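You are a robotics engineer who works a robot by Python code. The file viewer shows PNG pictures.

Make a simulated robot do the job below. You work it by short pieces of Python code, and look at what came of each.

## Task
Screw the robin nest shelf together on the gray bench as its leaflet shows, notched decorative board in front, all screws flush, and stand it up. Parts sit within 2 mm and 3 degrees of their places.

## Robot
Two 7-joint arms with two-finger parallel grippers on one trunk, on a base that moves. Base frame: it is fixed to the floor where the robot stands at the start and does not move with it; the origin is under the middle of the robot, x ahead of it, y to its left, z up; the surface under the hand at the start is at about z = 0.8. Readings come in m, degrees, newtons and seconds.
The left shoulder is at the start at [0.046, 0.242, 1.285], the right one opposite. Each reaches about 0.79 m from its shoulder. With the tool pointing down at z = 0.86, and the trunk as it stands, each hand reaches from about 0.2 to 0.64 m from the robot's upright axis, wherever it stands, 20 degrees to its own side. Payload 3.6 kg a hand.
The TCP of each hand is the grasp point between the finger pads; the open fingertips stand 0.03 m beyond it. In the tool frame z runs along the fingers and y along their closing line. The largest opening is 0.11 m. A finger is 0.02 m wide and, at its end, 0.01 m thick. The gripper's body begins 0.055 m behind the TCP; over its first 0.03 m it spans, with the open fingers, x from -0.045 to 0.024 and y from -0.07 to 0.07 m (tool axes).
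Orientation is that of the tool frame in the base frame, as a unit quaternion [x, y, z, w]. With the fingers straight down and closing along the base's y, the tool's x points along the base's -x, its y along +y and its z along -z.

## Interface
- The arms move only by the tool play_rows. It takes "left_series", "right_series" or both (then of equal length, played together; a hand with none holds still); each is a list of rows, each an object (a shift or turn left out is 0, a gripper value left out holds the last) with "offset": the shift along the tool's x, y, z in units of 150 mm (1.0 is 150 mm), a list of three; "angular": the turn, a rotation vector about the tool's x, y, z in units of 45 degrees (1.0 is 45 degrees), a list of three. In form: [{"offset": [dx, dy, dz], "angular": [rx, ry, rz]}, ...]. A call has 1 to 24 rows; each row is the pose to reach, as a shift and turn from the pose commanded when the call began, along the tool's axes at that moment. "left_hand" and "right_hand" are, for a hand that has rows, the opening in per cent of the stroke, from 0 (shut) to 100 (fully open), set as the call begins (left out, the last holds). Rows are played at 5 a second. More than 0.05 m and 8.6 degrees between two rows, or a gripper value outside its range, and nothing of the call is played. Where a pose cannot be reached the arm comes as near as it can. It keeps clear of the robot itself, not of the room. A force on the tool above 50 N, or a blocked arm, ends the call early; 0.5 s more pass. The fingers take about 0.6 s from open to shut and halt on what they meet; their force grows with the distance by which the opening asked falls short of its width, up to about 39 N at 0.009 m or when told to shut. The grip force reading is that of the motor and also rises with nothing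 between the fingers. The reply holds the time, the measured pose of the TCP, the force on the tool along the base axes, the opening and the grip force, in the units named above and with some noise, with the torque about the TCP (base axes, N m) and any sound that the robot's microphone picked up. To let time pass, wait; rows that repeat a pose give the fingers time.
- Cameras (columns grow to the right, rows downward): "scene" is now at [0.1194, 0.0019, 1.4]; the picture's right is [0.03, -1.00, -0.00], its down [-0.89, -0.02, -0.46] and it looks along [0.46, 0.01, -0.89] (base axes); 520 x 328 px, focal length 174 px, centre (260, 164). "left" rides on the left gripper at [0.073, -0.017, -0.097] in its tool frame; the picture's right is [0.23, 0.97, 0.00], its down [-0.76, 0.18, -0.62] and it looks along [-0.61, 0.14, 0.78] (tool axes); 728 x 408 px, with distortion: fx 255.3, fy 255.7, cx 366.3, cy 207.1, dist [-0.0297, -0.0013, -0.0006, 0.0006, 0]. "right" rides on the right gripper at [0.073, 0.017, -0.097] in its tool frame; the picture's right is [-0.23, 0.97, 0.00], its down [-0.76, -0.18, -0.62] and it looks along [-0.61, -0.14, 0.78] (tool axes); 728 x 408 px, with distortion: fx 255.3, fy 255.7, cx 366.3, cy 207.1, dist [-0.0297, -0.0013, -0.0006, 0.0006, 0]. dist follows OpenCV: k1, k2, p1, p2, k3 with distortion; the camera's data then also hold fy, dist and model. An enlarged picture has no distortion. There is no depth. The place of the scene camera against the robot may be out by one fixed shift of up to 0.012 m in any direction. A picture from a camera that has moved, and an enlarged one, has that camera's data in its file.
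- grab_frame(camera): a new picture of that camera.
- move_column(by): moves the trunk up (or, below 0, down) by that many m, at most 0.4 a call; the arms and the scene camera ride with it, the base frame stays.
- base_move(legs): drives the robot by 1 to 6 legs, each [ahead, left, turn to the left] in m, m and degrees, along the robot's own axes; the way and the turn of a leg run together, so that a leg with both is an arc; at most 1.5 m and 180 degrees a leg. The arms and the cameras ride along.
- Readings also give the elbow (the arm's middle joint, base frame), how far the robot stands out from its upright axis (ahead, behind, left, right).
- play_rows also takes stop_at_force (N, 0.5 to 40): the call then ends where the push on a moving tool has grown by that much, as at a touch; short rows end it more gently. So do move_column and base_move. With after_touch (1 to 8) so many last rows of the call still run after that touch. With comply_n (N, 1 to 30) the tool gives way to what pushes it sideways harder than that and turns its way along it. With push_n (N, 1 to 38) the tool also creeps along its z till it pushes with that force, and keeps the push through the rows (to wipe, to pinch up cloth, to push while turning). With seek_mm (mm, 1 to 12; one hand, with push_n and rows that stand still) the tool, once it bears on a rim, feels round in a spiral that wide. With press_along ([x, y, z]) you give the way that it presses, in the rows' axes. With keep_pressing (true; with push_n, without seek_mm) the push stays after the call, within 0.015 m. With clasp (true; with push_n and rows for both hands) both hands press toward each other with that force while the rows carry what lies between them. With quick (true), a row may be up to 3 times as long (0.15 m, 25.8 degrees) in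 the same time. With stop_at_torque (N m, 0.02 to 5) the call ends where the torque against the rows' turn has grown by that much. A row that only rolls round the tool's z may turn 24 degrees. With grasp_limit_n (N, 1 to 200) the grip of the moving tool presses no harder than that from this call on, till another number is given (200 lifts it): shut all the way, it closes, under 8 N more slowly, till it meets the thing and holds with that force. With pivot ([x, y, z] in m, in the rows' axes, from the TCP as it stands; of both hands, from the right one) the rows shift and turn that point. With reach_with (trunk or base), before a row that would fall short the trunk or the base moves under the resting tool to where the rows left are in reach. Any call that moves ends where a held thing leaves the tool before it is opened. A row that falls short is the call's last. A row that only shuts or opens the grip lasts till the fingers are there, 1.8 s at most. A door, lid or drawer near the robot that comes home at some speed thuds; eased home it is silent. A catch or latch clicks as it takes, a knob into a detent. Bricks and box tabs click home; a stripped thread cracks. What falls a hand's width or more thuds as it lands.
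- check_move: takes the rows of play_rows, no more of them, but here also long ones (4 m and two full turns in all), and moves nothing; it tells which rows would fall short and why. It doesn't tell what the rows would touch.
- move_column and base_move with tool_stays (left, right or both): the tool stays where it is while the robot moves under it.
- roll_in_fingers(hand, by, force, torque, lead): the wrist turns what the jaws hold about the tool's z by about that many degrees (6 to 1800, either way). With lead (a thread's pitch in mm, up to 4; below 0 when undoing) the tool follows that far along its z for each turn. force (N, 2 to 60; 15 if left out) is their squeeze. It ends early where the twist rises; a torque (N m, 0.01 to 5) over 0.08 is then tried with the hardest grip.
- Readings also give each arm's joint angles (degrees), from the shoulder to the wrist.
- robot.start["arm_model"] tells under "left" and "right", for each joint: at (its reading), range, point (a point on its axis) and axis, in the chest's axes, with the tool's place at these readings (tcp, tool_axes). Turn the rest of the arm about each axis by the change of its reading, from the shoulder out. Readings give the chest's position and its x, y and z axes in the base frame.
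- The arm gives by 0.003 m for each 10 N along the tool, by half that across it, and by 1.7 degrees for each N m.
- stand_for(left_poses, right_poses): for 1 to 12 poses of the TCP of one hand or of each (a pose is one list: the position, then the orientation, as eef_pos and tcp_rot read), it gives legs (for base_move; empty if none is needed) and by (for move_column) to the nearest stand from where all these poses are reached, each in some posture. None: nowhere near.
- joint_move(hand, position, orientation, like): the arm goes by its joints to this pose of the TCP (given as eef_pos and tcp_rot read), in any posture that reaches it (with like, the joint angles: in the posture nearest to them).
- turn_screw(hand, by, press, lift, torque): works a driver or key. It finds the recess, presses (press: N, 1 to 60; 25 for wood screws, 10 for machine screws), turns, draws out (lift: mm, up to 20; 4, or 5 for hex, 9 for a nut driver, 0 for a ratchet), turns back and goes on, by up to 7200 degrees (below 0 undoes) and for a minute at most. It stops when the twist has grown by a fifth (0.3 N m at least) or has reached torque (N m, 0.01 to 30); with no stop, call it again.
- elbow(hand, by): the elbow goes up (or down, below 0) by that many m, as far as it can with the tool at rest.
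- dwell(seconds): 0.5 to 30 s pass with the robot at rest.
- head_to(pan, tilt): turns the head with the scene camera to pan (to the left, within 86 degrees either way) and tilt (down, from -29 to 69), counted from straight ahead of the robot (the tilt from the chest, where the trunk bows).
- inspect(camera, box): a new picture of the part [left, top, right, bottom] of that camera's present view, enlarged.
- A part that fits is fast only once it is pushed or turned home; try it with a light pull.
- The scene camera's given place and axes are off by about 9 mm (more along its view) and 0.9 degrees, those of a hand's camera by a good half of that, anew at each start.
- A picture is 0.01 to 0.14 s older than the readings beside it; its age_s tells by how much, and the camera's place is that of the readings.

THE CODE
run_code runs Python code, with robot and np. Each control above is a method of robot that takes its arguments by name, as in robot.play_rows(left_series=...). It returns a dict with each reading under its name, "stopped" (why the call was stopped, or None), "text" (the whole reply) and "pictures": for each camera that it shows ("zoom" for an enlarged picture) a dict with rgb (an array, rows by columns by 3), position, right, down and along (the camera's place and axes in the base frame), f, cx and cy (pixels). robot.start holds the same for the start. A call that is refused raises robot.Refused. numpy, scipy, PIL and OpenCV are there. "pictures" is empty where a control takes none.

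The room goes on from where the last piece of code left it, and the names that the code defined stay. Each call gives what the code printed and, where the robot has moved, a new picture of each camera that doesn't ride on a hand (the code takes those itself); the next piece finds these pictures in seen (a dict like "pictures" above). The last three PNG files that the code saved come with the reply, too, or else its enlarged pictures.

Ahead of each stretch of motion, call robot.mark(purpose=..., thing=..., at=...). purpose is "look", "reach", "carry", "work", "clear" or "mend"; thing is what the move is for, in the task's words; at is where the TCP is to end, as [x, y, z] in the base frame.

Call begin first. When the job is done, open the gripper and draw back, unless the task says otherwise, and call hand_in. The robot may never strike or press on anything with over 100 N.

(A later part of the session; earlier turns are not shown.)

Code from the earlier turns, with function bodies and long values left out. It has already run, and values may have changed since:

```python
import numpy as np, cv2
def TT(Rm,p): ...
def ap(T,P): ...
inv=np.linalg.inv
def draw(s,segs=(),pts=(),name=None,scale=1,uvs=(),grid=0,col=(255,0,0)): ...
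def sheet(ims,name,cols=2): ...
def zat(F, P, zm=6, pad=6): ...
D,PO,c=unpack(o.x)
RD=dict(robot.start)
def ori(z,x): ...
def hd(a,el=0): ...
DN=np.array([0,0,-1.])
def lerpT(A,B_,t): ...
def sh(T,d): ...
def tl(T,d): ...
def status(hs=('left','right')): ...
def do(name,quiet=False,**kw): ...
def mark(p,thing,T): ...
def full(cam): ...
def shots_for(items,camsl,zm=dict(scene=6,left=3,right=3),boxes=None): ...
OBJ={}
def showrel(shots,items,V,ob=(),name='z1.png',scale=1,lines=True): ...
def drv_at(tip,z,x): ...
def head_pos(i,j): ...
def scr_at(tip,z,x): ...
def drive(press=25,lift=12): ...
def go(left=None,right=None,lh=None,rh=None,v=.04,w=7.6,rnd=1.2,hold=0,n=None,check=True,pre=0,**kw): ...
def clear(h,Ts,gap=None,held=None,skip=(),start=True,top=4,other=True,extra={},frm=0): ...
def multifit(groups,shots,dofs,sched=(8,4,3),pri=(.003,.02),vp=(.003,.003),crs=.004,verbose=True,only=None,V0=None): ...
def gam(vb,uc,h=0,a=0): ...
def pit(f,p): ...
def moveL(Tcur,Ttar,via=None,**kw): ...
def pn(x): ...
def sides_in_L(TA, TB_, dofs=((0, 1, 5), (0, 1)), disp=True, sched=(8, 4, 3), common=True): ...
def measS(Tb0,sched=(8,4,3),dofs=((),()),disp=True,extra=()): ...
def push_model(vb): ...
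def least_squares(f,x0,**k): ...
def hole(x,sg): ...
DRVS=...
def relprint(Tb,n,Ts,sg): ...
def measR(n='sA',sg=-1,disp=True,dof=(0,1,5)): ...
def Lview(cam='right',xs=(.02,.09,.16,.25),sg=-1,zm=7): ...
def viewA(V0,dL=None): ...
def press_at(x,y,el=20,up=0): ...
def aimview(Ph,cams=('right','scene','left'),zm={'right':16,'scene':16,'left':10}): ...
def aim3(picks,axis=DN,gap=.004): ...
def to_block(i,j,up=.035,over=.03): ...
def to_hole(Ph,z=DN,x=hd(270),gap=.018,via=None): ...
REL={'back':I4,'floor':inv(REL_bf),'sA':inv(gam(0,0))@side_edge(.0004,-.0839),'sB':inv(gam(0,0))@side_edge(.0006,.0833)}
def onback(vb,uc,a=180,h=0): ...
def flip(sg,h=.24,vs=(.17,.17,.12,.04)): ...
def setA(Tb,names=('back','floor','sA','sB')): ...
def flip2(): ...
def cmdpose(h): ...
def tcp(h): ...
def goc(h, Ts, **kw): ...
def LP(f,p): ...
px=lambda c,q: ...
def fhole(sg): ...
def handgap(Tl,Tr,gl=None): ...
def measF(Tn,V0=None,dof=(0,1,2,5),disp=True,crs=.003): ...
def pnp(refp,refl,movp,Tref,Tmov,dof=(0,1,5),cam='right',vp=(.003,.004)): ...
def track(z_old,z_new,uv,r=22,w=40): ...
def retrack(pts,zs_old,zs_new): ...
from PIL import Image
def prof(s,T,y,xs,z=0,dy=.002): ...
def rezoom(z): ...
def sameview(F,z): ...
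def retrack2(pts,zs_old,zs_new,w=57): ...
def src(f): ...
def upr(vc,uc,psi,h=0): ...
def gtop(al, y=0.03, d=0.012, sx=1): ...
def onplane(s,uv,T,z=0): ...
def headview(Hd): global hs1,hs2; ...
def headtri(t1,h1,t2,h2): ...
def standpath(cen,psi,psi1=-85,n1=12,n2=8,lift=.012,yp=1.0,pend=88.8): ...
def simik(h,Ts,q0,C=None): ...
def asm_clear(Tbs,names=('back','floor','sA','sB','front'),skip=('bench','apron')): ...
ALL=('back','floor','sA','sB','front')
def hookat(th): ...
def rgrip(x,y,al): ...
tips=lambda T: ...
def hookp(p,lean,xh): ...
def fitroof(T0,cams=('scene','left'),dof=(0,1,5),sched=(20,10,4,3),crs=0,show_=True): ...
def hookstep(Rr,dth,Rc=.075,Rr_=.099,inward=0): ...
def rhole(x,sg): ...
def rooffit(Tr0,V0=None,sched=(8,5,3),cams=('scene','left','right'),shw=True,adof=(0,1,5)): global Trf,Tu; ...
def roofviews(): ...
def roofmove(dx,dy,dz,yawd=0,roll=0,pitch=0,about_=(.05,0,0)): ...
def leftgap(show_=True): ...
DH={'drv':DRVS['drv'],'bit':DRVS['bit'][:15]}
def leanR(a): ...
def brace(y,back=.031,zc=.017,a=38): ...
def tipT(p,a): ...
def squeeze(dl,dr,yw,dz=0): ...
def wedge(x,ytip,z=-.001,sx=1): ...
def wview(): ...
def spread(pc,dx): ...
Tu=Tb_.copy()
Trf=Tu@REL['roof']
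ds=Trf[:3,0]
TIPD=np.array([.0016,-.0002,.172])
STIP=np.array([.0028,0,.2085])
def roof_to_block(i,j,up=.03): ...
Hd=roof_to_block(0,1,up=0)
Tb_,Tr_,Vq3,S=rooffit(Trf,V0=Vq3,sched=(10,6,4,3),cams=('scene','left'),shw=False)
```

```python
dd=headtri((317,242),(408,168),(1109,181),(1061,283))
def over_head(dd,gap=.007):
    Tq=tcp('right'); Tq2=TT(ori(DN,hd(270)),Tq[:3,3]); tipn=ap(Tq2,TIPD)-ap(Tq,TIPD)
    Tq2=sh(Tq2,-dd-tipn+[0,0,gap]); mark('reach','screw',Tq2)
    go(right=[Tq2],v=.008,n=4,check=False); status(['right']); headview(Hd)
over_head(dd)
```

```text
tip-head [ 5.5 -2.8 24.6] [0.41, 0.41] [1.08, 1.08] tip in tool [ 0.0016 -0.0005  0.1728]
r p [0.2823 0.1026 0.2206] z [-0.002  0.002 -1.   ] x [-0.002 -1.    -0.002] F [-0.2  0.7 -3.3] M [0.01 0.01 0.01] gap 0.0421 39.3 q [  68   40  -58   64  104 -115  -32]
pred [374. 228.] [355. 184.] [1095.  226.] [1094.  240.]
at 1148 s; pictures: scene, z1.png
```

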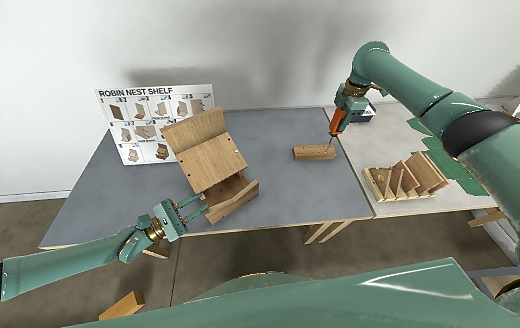

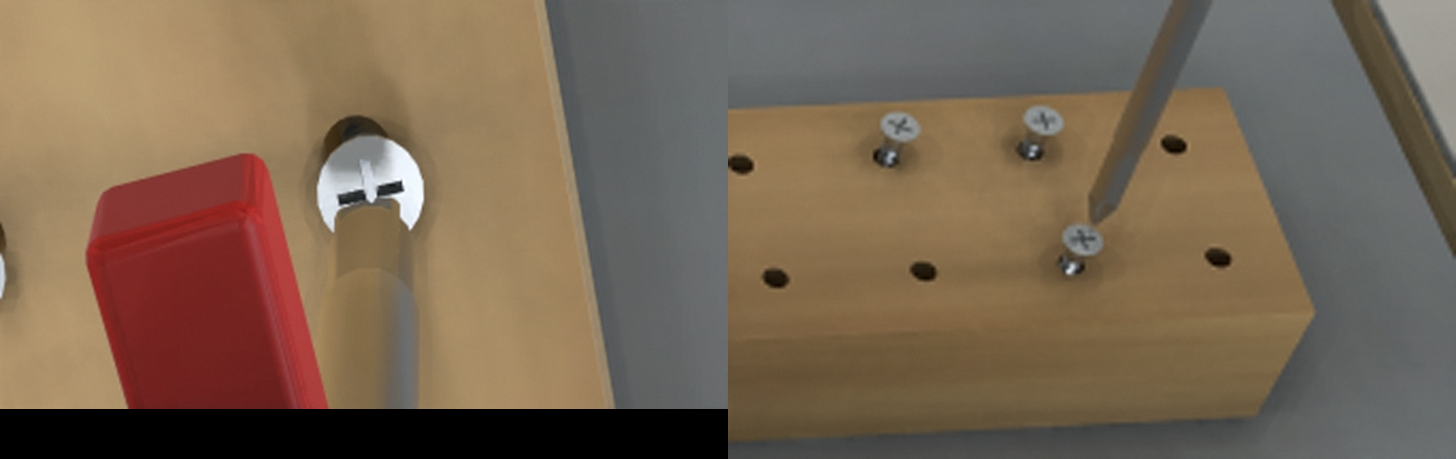

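```python
dd=headtri((372,221),(370,190),(1094,224),(1082,239))
def pick2():
    global hs1,hs2
    T0=tcp('right'); t0=RD['time_s']; mark('work','screw',tl(T0,[0,0,-.013]))
    r=do('turn_screw',hand='right',by=360,press=6,lift=20); status(); print('moved',((tcp('right')[:3,3]-T0[:3,3])*1e3).round(1),'t',RD['time_s']-t0)
    Fr=full('right'); Fs=full('scene'); P=ap(tcp('right'),[0.002,0,.19]); hs1=zat(Fr,[P],zm=16); hs2=zat(Fs,[P],zm=16)
    sheet([np.pad(hs1.rgb,((0,50),(0,0),(0,0))),draw(hs2,scale=1.4)],'z1.png')
pick2()
Tb_,Tr_,Vq3,S=rooffit(Trf,V0=Vq3,sched=(10,6,4,3),cams=('scene','left'),shw=False)
```

```text
tip-head [-0.6  0.2  5.9] [0.39, 0.39] [1.03, 1.03] tip in tool [ 0.0018 -0.0005  0.1721]
[turn_screw] t=1174.2   turned: 0.0
l p [0.0508 0.605  0.1177] z [ 0.497 -0.868  0.005] x [-0.326 -0.181  0.928] F [0.5 0.6 1.1] M [ 0.06  0.02 -0.1 ] gap 0.0303 0.1 q [  38   54  -95   94 -127  -51   -6]
r p [0.2854 0.1003 0.2329] z [-0.005  0.013 -1.   ] x [-0.002 -1.    -0.013] F [-0.1  0.7 -2.6] M [-0.01  0.04  0.  ] gap 0.0421 38.9 q [  69   40  -57   63  106 -117  -31]
moved [ 3.1 -2.3 12.4] t 26.299999999999955
multi 2391 med mm 0.08 inl 0.87 {'left': [-0.2, 0.4, 2.6, -1.8, -0.1, -3.0], 'scene': [0.2, 2.9, 0.8, 2.5, 1.3, 1.9]}
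shelf [0.2376 0.5861 0.    ] roof corner errors (down-slope, right, up) mm: RL FL FR RR [[-1.0, 0.4, -0.4], [-1.0, -0.1, 0.1], [-0.2, -0.1, -0.5], [-0.2, 0.4, -1.0]]
at 1174 s; pictures: scene, z1.png
```

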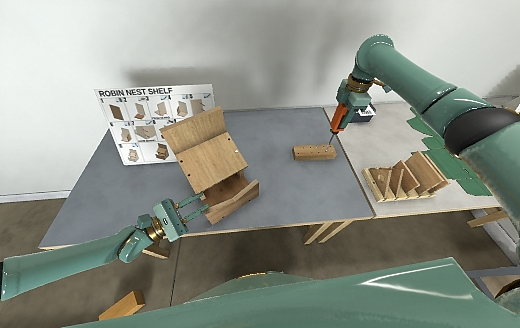

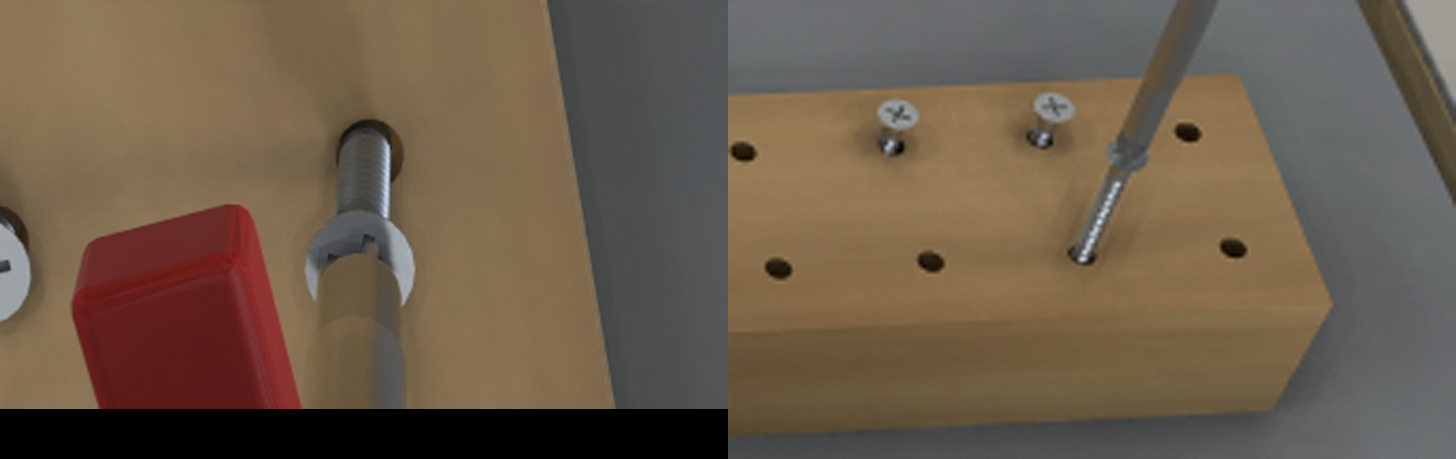

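```python
def draw_out(dv=0,du=0):
    T=tcp('right'); w=[sh(T,[dv,du,.008]),sh(T,[dv,du,.035])]; mark('carry','screw',w[-1])
    go(right=w,v=.012,check=False)
    Fr=full('right'); Fs=full('scene'); P=ap(tcp('right'),[0.002,0,.19])
    sheet([np.pad(zat(Fr,[P],zm=12).rgb,((0,50),(0,0),(0,0))),draw(zat(Fs,[P],zm=12),scale=1.4)],'z1.png')
draw_out(-.0004,0)
```

```text
at 1176 s; pictures: scene, z1.png
```

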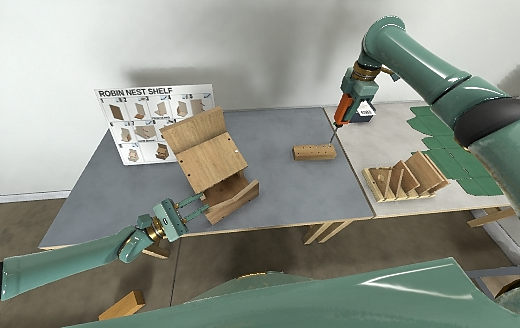

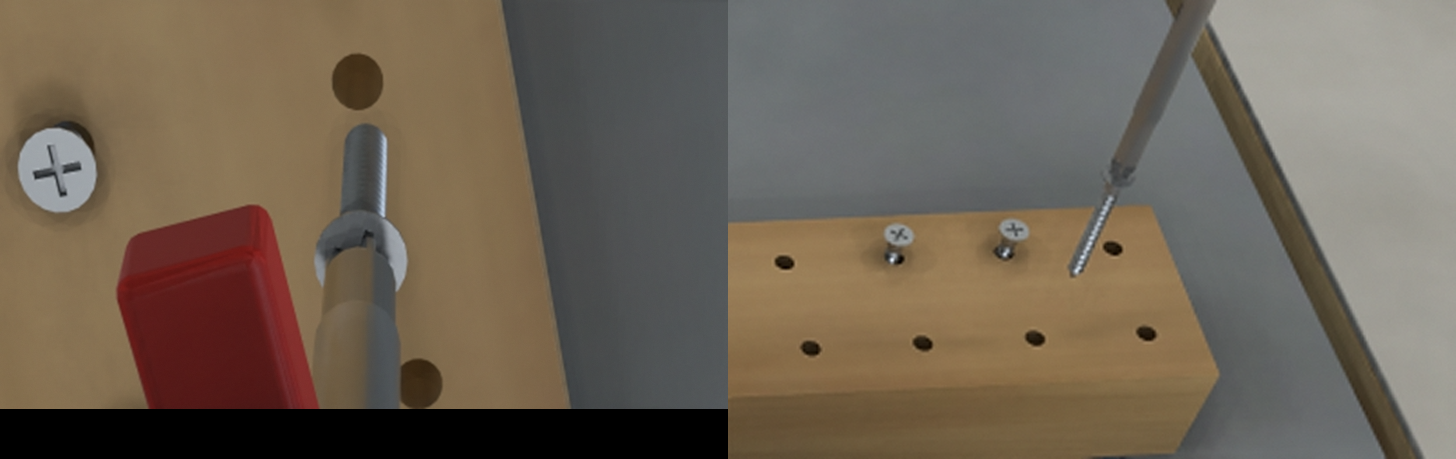

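```python
Tu=Tb_.copy(); setA(Tu,ALL); Trf=Tu@REL['roof']; ds=Trf[:3,0]; nr=Trf[:3,2]; rt=Trf[:3,1]; OBJ['roof']=Trf
def to_roof(x,sg,xh,gap=.016):
    Ph=rhole(x,sg); T=tcp('right'); Th=scr_at(Ph+nr*gap,-nr,hd(xh))
    a=lerpT(T,Th,.25); a[:3,3]=[.25,.22,.36]
    b=lerpT(T,Th,.7 if sg<0 else .85); pb=ap(Trf,[max(x,.05),.13,.065]); b[:3,3]=pb-b[:3,:3]@STIP
    path=[a,b,sh(Th,nr*.018+rt*(.025 if sg<0 else .008)),Th]
    d=clear('right',path,held=DRVS,top=3,frm=.1); assert d>.01
    mark('carry','screw',Th); go(right=path,v=.032); status(); return Ph
Ph=to_roof(.0773,-1,-10)
aimview(Ph,('right','scene','left'),{'right':14,'scene':16,'left':6})
```

```text
clear r ['bit-roof 16@1.00', 'bit-sA1 34@1.00', 'bit-sA 39@1.00']
l p [0.0508 0.6049 0.1175] z [ 0.497 -0.868  0.005] x [-0.326 -0.181  0.928] F [ 1.7 -1.9  0.2] M [ 0.04 -0.   -0.16] gap 0.0303 0.0 q [  38   54  -95   94 -127  -50   -6]
r p [0.0513 0.5811 0.3727] z [ 0.324  0.182 -0.928] x [ 0.931 -0.234  0.279] F [-0.8  0.4 -3.7] M [-0.01 -0.01 -0.03] gap 0.0421 38.4 q [  84   -7  -73  103  110 -132  -16]
right pred tip [360. 241.] hole [367. 170.]
scene pred tip [1038.  192.] hole [1062.  206.]
left pred tip [354. 519.] hole [387. 706.]
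at 1180 s; pictures: scene, z1.png
```

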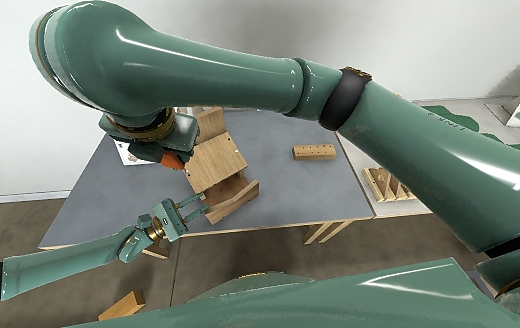

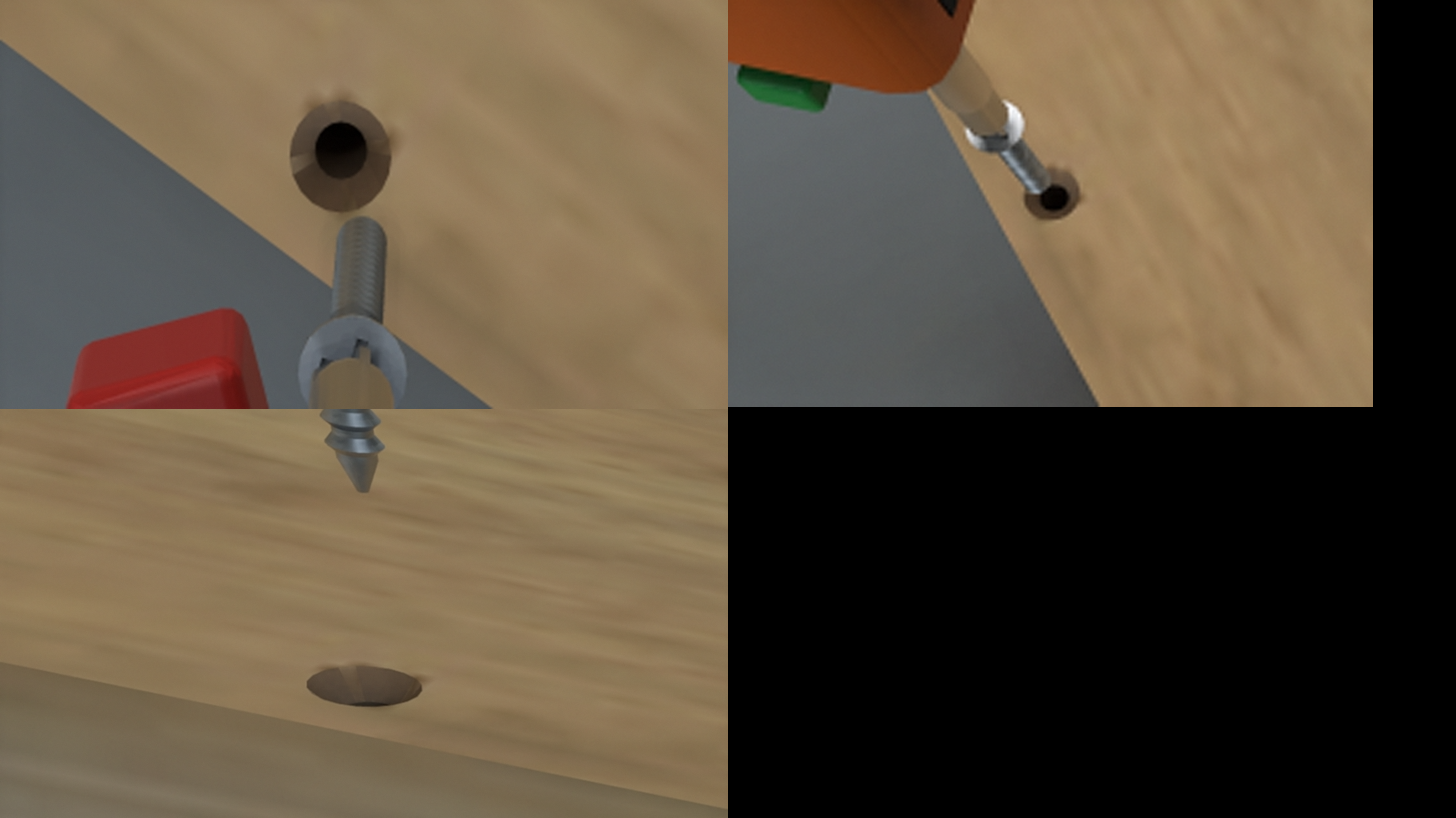

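```python
d=aim3({'right':((362,231),(341,156)),'scene':((1040,187),(1052,194)),'left':((363,492),(364,686))},axis=-nr); print(Trf[:3,:3].T@d*1e3)
mark('carry','screw',sh(tcp('right'),d))
go(right=[sh(tcp('right'),d)],v=.008,n=5,check=False); status()
wview(); Image.open('z1.png').save('z2.png')
aimview(Ph,('right','scene','left'),{'right':16,'scene':16,'left':8})
```

```text
tip-hole mm [-8.1 -3.9 14.5] [0.49, 0.32, 0.51] [0.37, 0.27, 0.47] hole [0.1295 0.6212 0.1671] tip in tool [0.0035 0.0007 0.2067]
[ -2.9671   0.5331 -12.7424]
l p [0.0508 0.6049 0.1176] z [ 0.497 -0.868  0.005] x [-0.327 -0.181  0.928] F [ 0.9 -1.1  0.8] M [-0.02 -0.01 -0.06] gap 0.0303 0.0 q [  38   54  -95   94 -127  -50   -6]
r p [0.0589 0.5849 0.3609] z [ 0.322  0.182 -0.929] x [ 0.932 -0.235  0.277] F [ 0.1 -0.3 -3.1] M [ 0.01 -0.01 -0.02] gap 0.0421 39.2 q [  82   -7  -74  102  107 -132  -18]
right pred tip [346. 206.] hole [379. 203.]
scene pred tip [1046.  194.] hole [1062.  206.]
left pred tip [339. 599.] hole [393. 632.]
at 1182 s; pictures: scene, z2.png, z1.png
```

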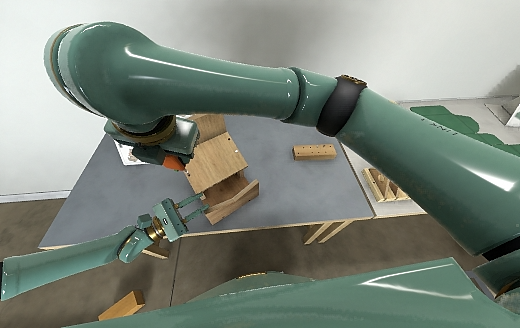

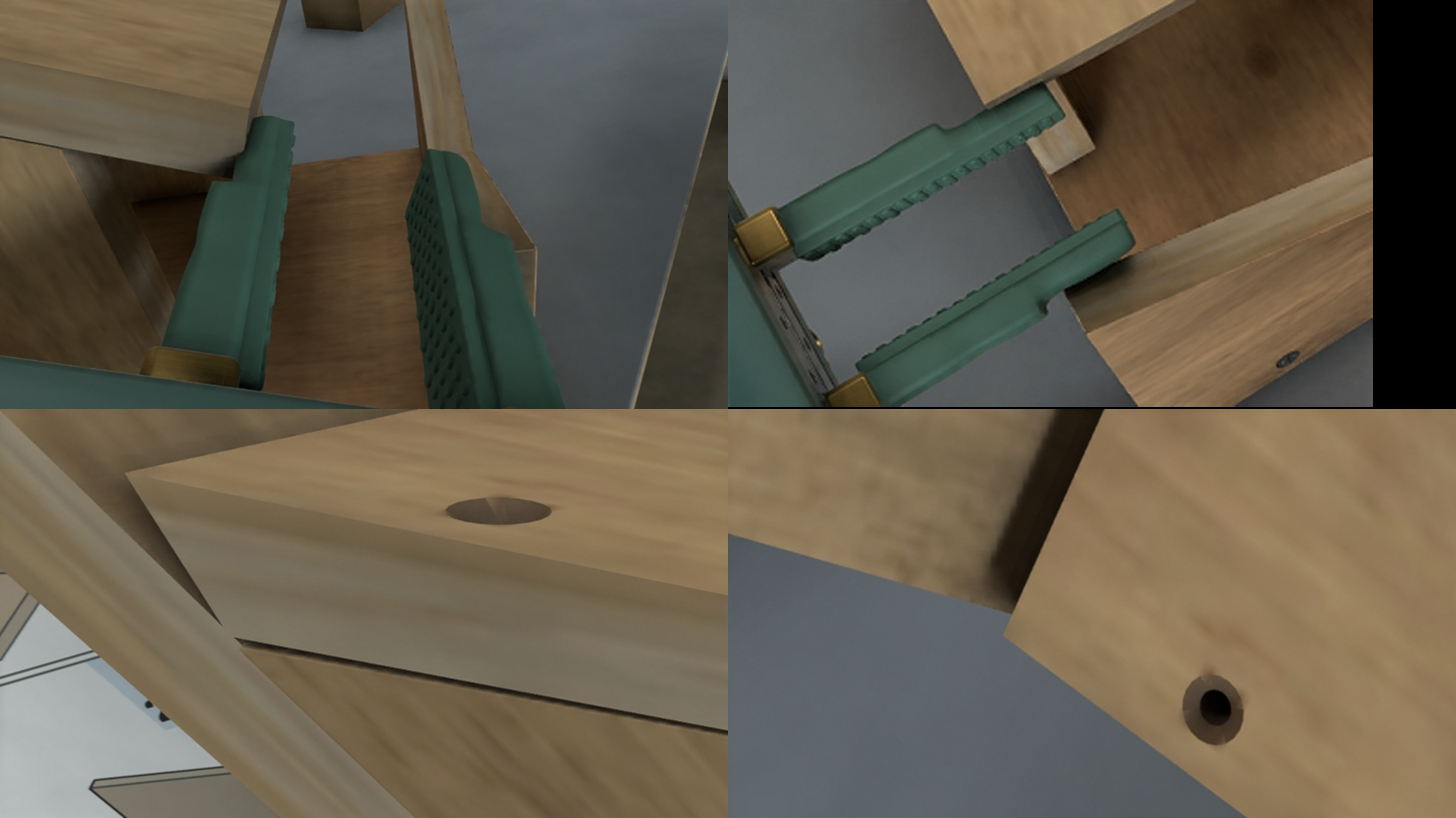

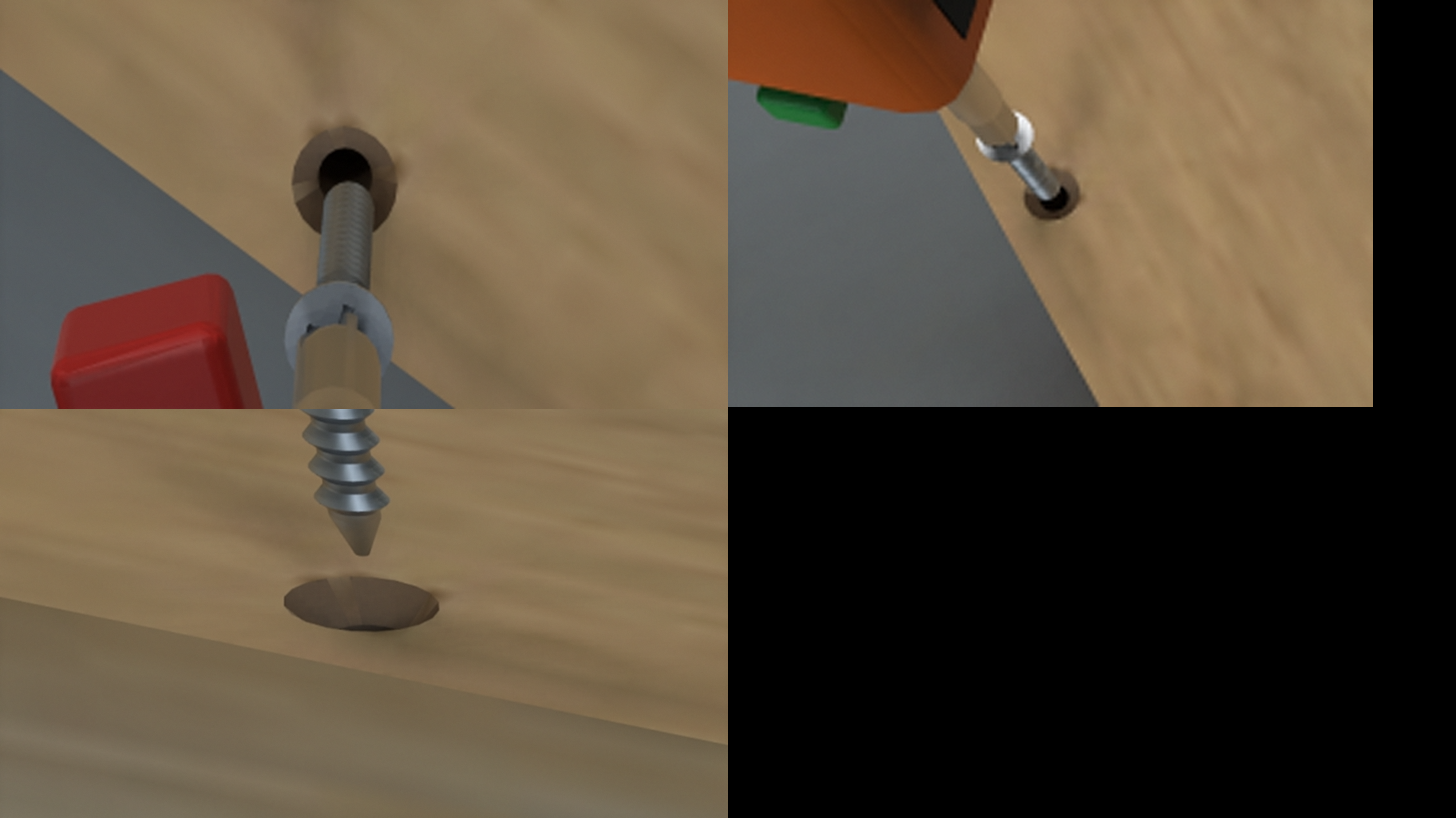

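```python
d=aim3({'right':((349,196),(344,181)),'scene':((1050,193),(1052,194)),'left':((363,555),(361,603))},axis=-nr); print(Trf[:3,:3].T@d*1e3)
r=drive(); Image.open('z1.png').save('z3.png')
Tb_,Tr_,Vq3,S=rooffit(Trf,V0=Vq3,sched=(10,6,4,3),cams=('scene','left'),shw=False)
Fl=full('left'); Image.fromarray(zat(Fl,[Ph],zm=10).rgb).save('z2.png')
wview()
```

```text
tip-hole mm [-1.6 -0.8  2.8] [0.94, 0.56, 0.78] [0.88, 0.52, 0.72] hole [0.1299 0.6213 0.1672] tip in tool [0.0032 0.0012 0.2062]
[-0.6504  0.0609  0.7079]
[turn_screw] t=1213.1 STOP: the driver has come to a stand: the screw is home, or wants a harder push turned: 0.0 | stopped: the driver has come to a stand: the screw is home, or wants a harder push
l p [0.0514 0.6049 0.1167] z [ 0.498 -0.867  0.004] x [-0.325 -0.183  0.928] F [ 0.2  1.4 -0.2] M [ 0.08 -0.04 -0.1 ] gap 0.0302 0.1 q [  38   54  -95   94 -127  -50   -6]
r p [0.0741 0.5887 0.3238] z [ 0.313  0.194 -0.93 ] x [ 0.94  -0.202  0.274] F [ 0.   0.9 -3.3] M [-0.03  0.03  0.02] gap 0.0421 39.1 q [  76   -7  -74   99   98 -127  -28]
moved (tool) [ 2.9  2.9 40.1] t 31
multi 996 med mm 0.09 inl 0.94 {'left': [0.4, -0.8, 0.9, -3.4, -2.0, -2.1], 'scene': [-0.6, 0.5, -0.8, -0.7, 3.2, 1.5]}
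shelf [0.2377 0.586  0.    ] roof corner errors (down-slope, right, up) mm: RL FL FR RR [[-1.1, 0.1, -0.1], [-1.1, -0.4, 0.3], [-0.2, -0.4, -0.1], [-0.2, 0.1, -0.4]]
at 1213 s; pictures: scene, z3.png, z2.png, z1.png
```

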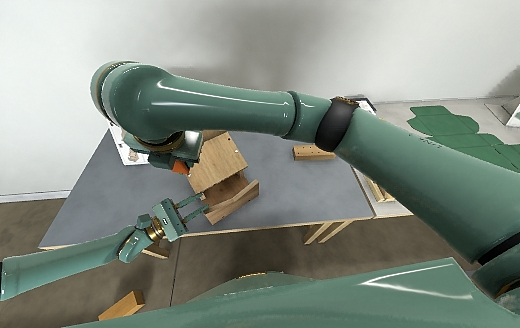

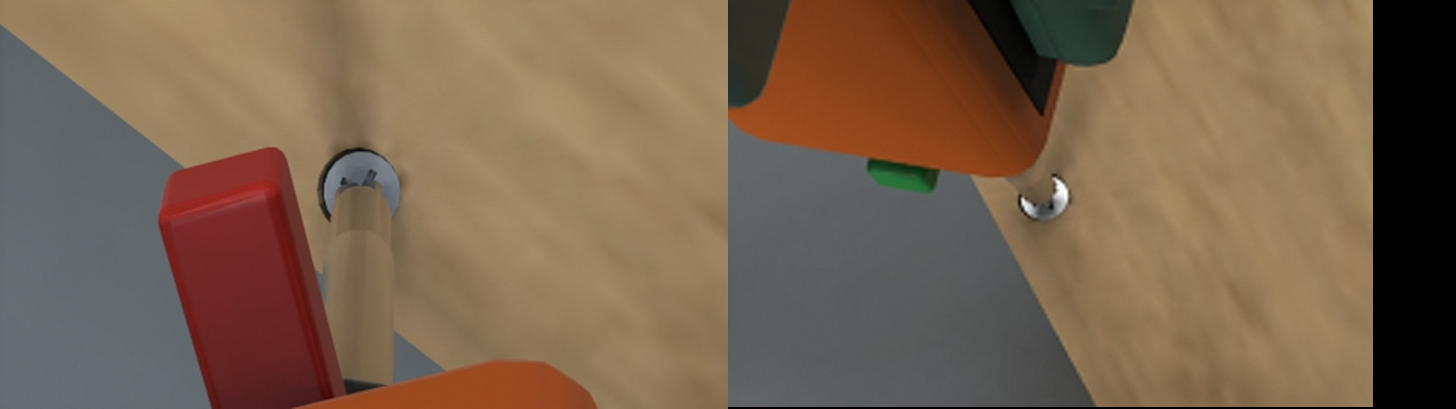

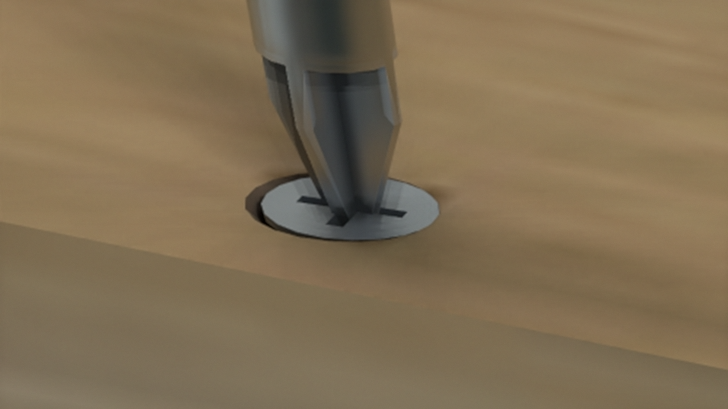

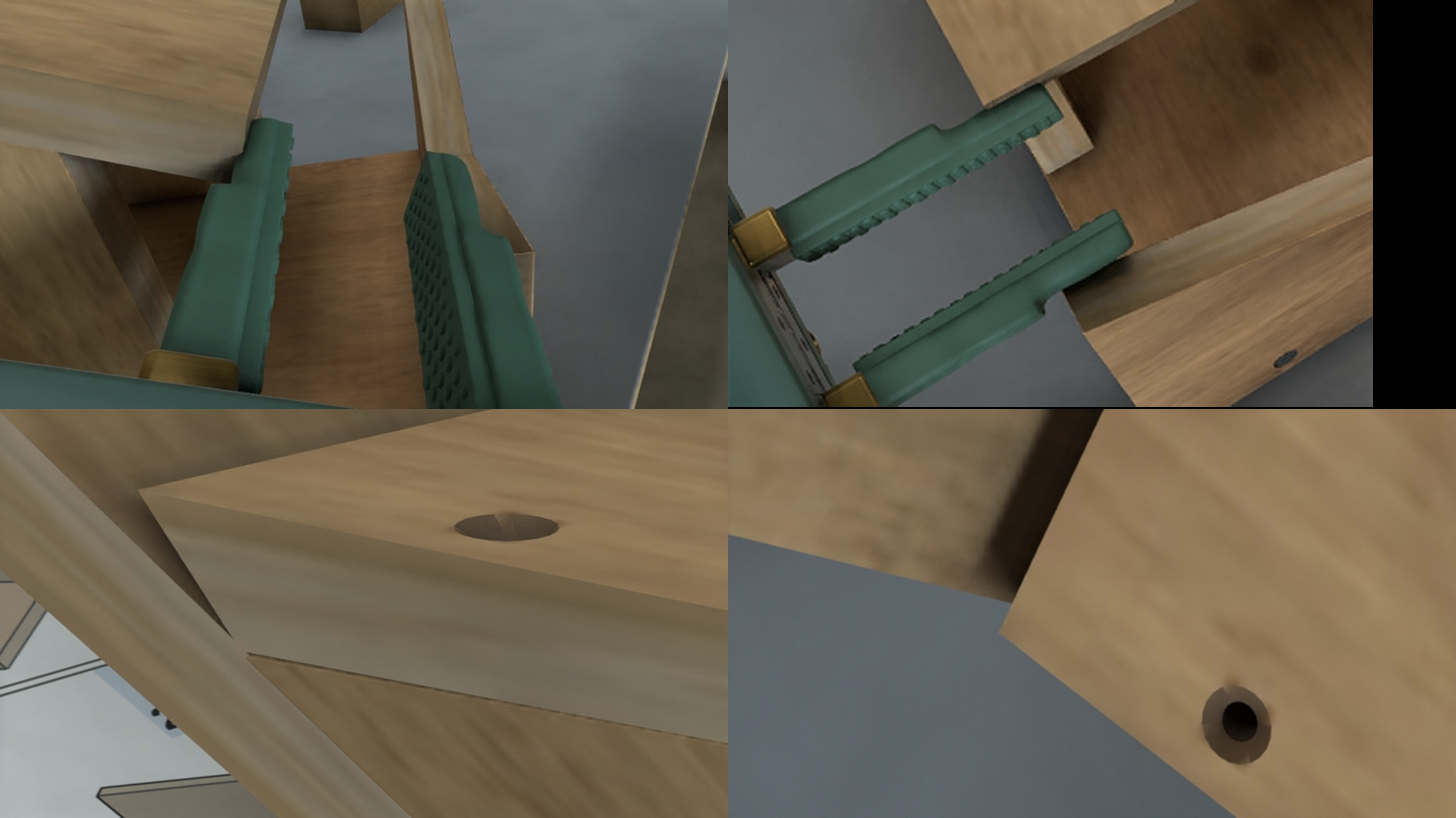

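```python
Tu=Tb_.copy(); setA(Tu,ALL); Trf=Tu@REL['roof']; OBJ['roof']=Tr_
FN=TT(np.diag([1,-1,-1.]),[0,0,-D['fD']])
FC=np.array([[0,-.099,0],[0,.099,0],[.1026,.099,0],[.1026,-.099,0]])
def frontfit(cams=('scene','left'),V0=None):
    A=[(n,Tu@REL[n]) for n in ('back','floor','sA','sB')]+[('roof',Tr_)]; S=shots_for(A+[('front',OBJ['front'])],list(cams),zm={'scene':6,'left':2,'right':4})
    G,ob,V=multifit([A,[('front',OBJ['front'])]],S,[(0,1,5),(0,1,2,3,4,5)],crs=0,sched=(8,5,3),V0=V0)
    E=inv(G[0][0][1]@FN)@G[1][0][1]; print('front corner errors (up, left, out): BR BL TL TR',((ap(E,FC)-FC)*1e3).round(1).tolist()); return G,S,V
G,S,V=frontfit(V0=Vq3)
E=inv(FN)@REL['front']; print('as screwed',((ap(E,FC)-FC)*1e3).round(1).tolist())
Fs=full('scene'); Fl=full('left')
showrel([zat(Fs,ap(OBJ['front'],FC),zm=8),zat(Fl,ap(OBJ['front'],FC[2:]),zm=2)],G[0]+G[1],V)
```

```text
multi 1000 med mm 0.09 inl 0.96 {'left': [0.3, -0.6, 0.7, -3.3, -1.5, -1.8], 'scene': [-0.9, -0.7, -1.2, -2.8, 3.6, 0.6]}
front corner errors (up, left, out): BR BL TL TR [[0.5, 0.7, 0.4], [0.4, 0.7, 0.5], [0.4, 0.8, 0.1], [0.5, 0.8, -0.0]]
as screwed [[0.9, 0.7, -0.0], [-0.1, 0.7, -0.0], [-0.1, 1.3, -0.0], [0.9, 1.3, -0.0]]
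at 1213 s; pictures: z1.png
```

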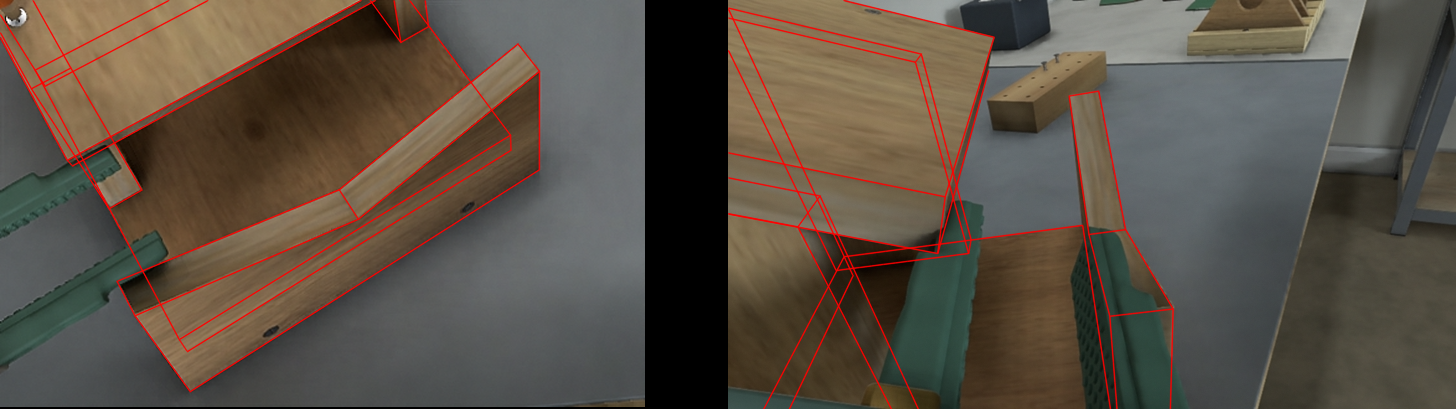

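```python
ds=Trf[:3,0]; nr=Trf[:3,2]; rt=Trf[:3,1]
Hd=roof_to_block(1,2); headview(Hd)
```

```text
clear r ['bit-roof 32@0.12', 'bit-block 32@1.00', 'bit-sB1 57@0.29']
l p [0.0514 0.6047 0.1168] z [ 0.498 -0.867  0.004] x [-0.326 -0.183  0.928] F [-0.8  1.9  0.4] M [ 0.03 -0.04 -0.08] gap 0.0302 0.2 q [  39   55  -95   94 -127  -50   -6]
r p [0.3162 0.1315 0.2364] z [-0.001 -0.    -1.   ] x [ 0.006 -1.     0.   ] F [-0.9 -0.2 -3.7] M [ 0.03  0.03 -0.02] gap 0.0421 39.1 q [  75   32  -61   52  104 -115  -35]
pred [346. 256.] [382. 160.] [1105.  190.] [1083.  273.]
at 1217 s; pictures: scene, z1.png
```

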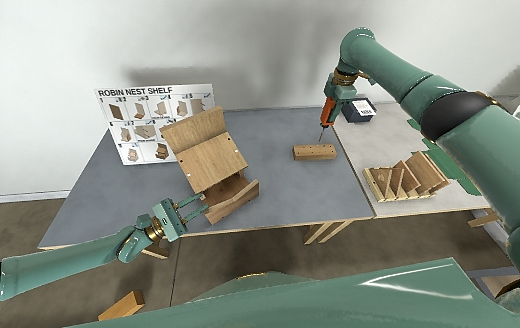

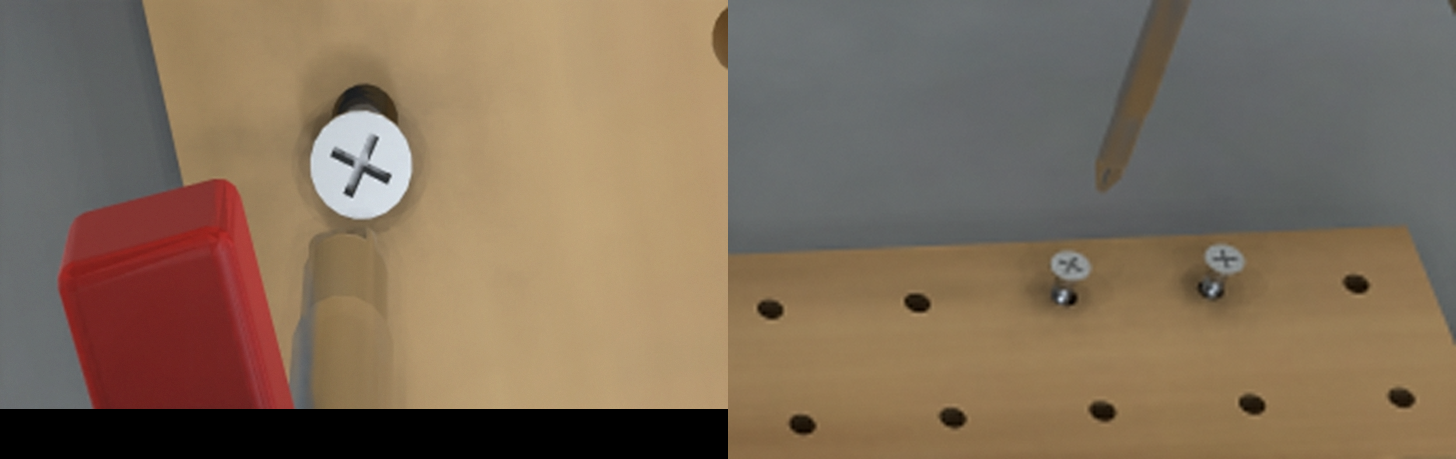

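```python
dd=headtri((346,250),(361,165),(1102,190),(1070,265)); over_head(dd)
```

```text
tip-head [ 0.5 -0.  21.8] [0.41, 0.41] [0.9, 0.9] tip in tool [ 0.0015 -0.0004  0.1727]
r p [0.315  0.1331 0.2218] z [-0.001 -0.001 -1.   ] x [-0.003 -1.     0.001] F [ 0.5  0.6 -3.4] M [-0.02 -0.01  0.02] gap 0.0421 38.7 q [  73   31  -61   51  102 -112  -36]
pred [360. 235.] [373. 171.] [1090.  212.] [1094.  240.]
at 1218 s; pictures: scene, z1.png
```

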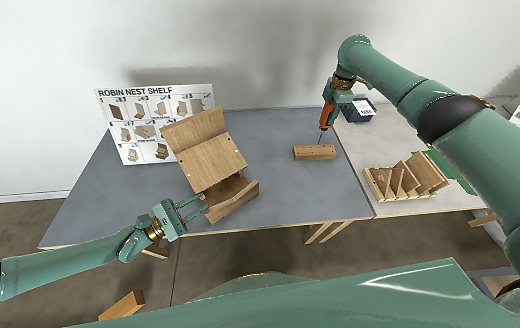

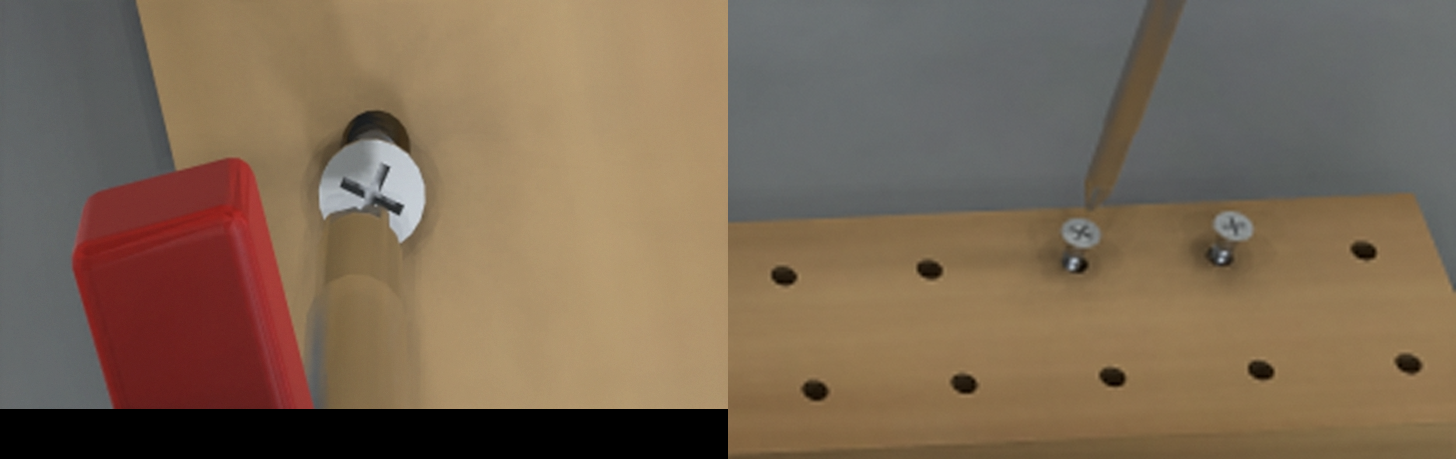

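```python
dd=headtri((361,228),(372,193),(1091,210),(1080,232)); pick2()
```

```text
tip-head [0.4 0.  6.7] [0.29, 0.29] [0.91, 0.91] tip in tool [ 0.0019 -0.0002  0.1717]
[turn_screw] t=1253.9   turned: 0.0
l p [0.0511 0.6042 0.1162] z [ 0.497 -0.867  0.004] x [-0.324 -0.182  0.929] F [-0.1 -2.1 -1.2] M [ 0.1   0.26 -0.1 ] gap 0.0302 0.0 q [  39   54  -95   94 -127  -50   -6]
r p [0.3154 0.1295 0.2329] z [ 0.013  0.01  -1.   ] x [-0.913 -0.408 -0.016] F [ 0.7 -0.2 -2.5] M [-0.02 -0.06  0.02] gap 0.0421 39.2 q [  74   33  -62   53  104 -112   31]
moved [ 0.4 -3.6 11.1] t 35.700000000000045
at 1254 s; pictures: scene, z1.png
```

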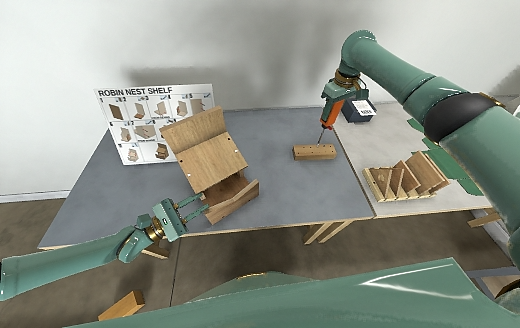

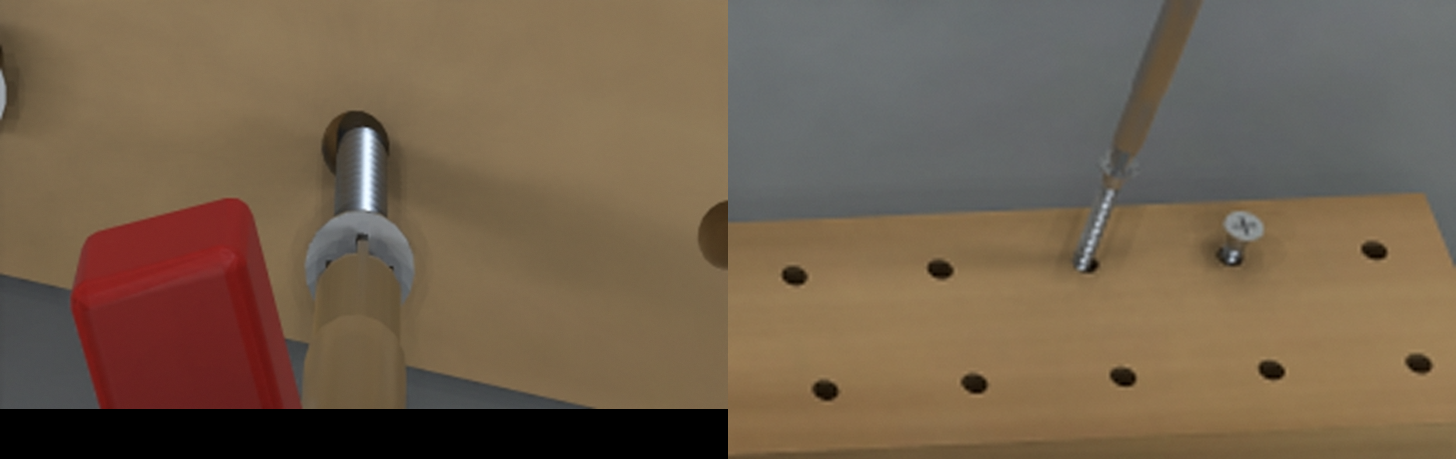

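```python
draw_out(-.0004,-.0007)
```

```text
at 1255 s; pictures: scene, z1.png
```

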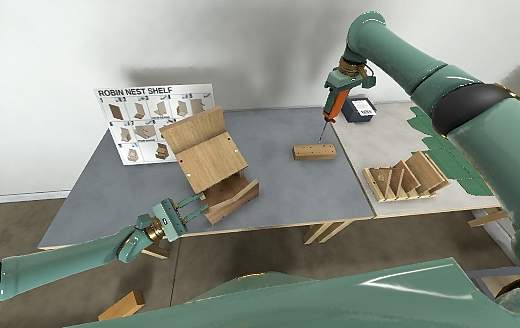

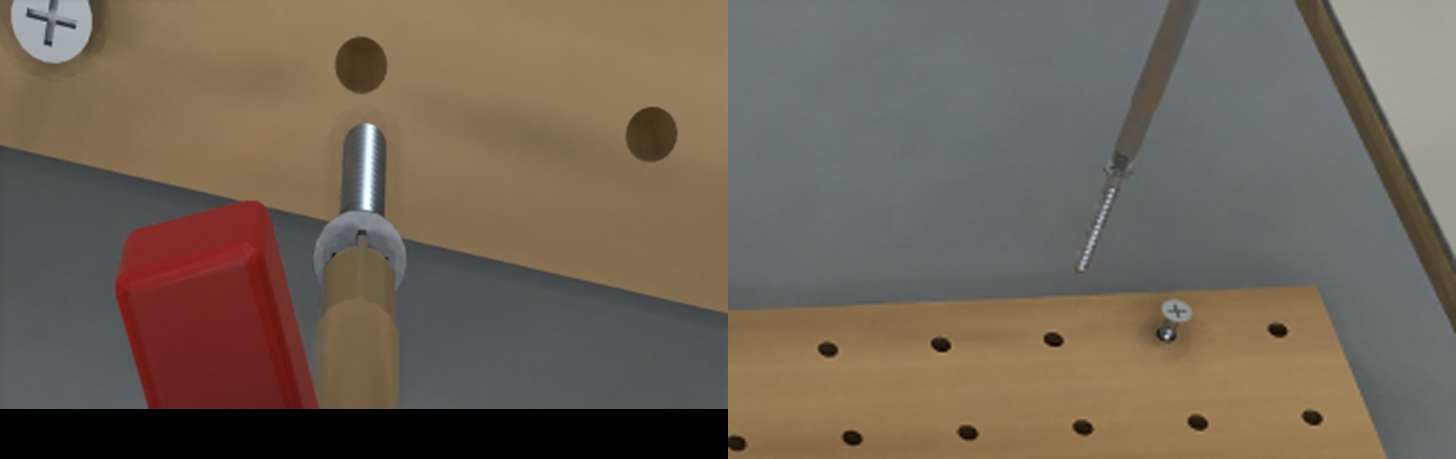

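```python
Tb_,Tr_,Vq3,S=rooffit(Trf,V0=Vq3,sched=(10,6,4,3),cams=('scene','left'),shw=False)
Tu=Tb_.copy(); setA(Tu,ALL); Trf=Tu@REL['roof']; ds=Trf[:3,0]; nr=Trf[:3,2]; rt=Trf[:3,1]; OBJ['roof']=Trf
Ph=to_roof(.0265,-1,-60)
aimview(Ph,('right','scene','left'),{'right':14,'scene':16,'left':6})
```

```text
multi 2348 med mm 0.10 inl 0.87 {'left': [-1.0, -1.0, 0.6, -5.3, 1.5, -3.6], 'scene': [0.5, 2.6, 0.8, 2.0, 0.3, 2.0]}
shelf [0.2376 0.5864 0.    ] roof corner errors (down-slope, right, up) mm: RL FL FR RR [[-0.6, 0.2, -0.4], [-0.6, -0.0, 0.1], [-0.2, -0.0, -0.6], [-0.2, 0.2, -1.1]]
clear r ['bit-roof 17@1.00', 'bit-sA1 34@1.00', 'bit-sA2 36@1.00']
l p [0.0513 0.6042 0.1161] z [ 0.497 -0.868  0.005] x [-0.326 -0.181  0.928] F [-0.3 -1.4  0.1] M [-0.    0.01 -0.05] gap 0.0303 0.1 q [  38   54  -95   94 -127  -50   -6]
r p [0.0982 0.6051 0.3928] z [ 0.319  0.179 -0.931] x [ 0.498 -0.867  0.004] F [ 1.5  0.4 -3.6] M [ 0.   -0.01  0.03] gap 0.0421 39.5 q [  84  -12  -68   89  107 -132   21]
right pred tip [360. 213.] hole [380. 190.]
scene pred tip [1043.  185.] hole [1055.  226.]
left pred tip [343. 522.] hole [420. 717.]
at 1260 s; pictures: scene, z1.png
```

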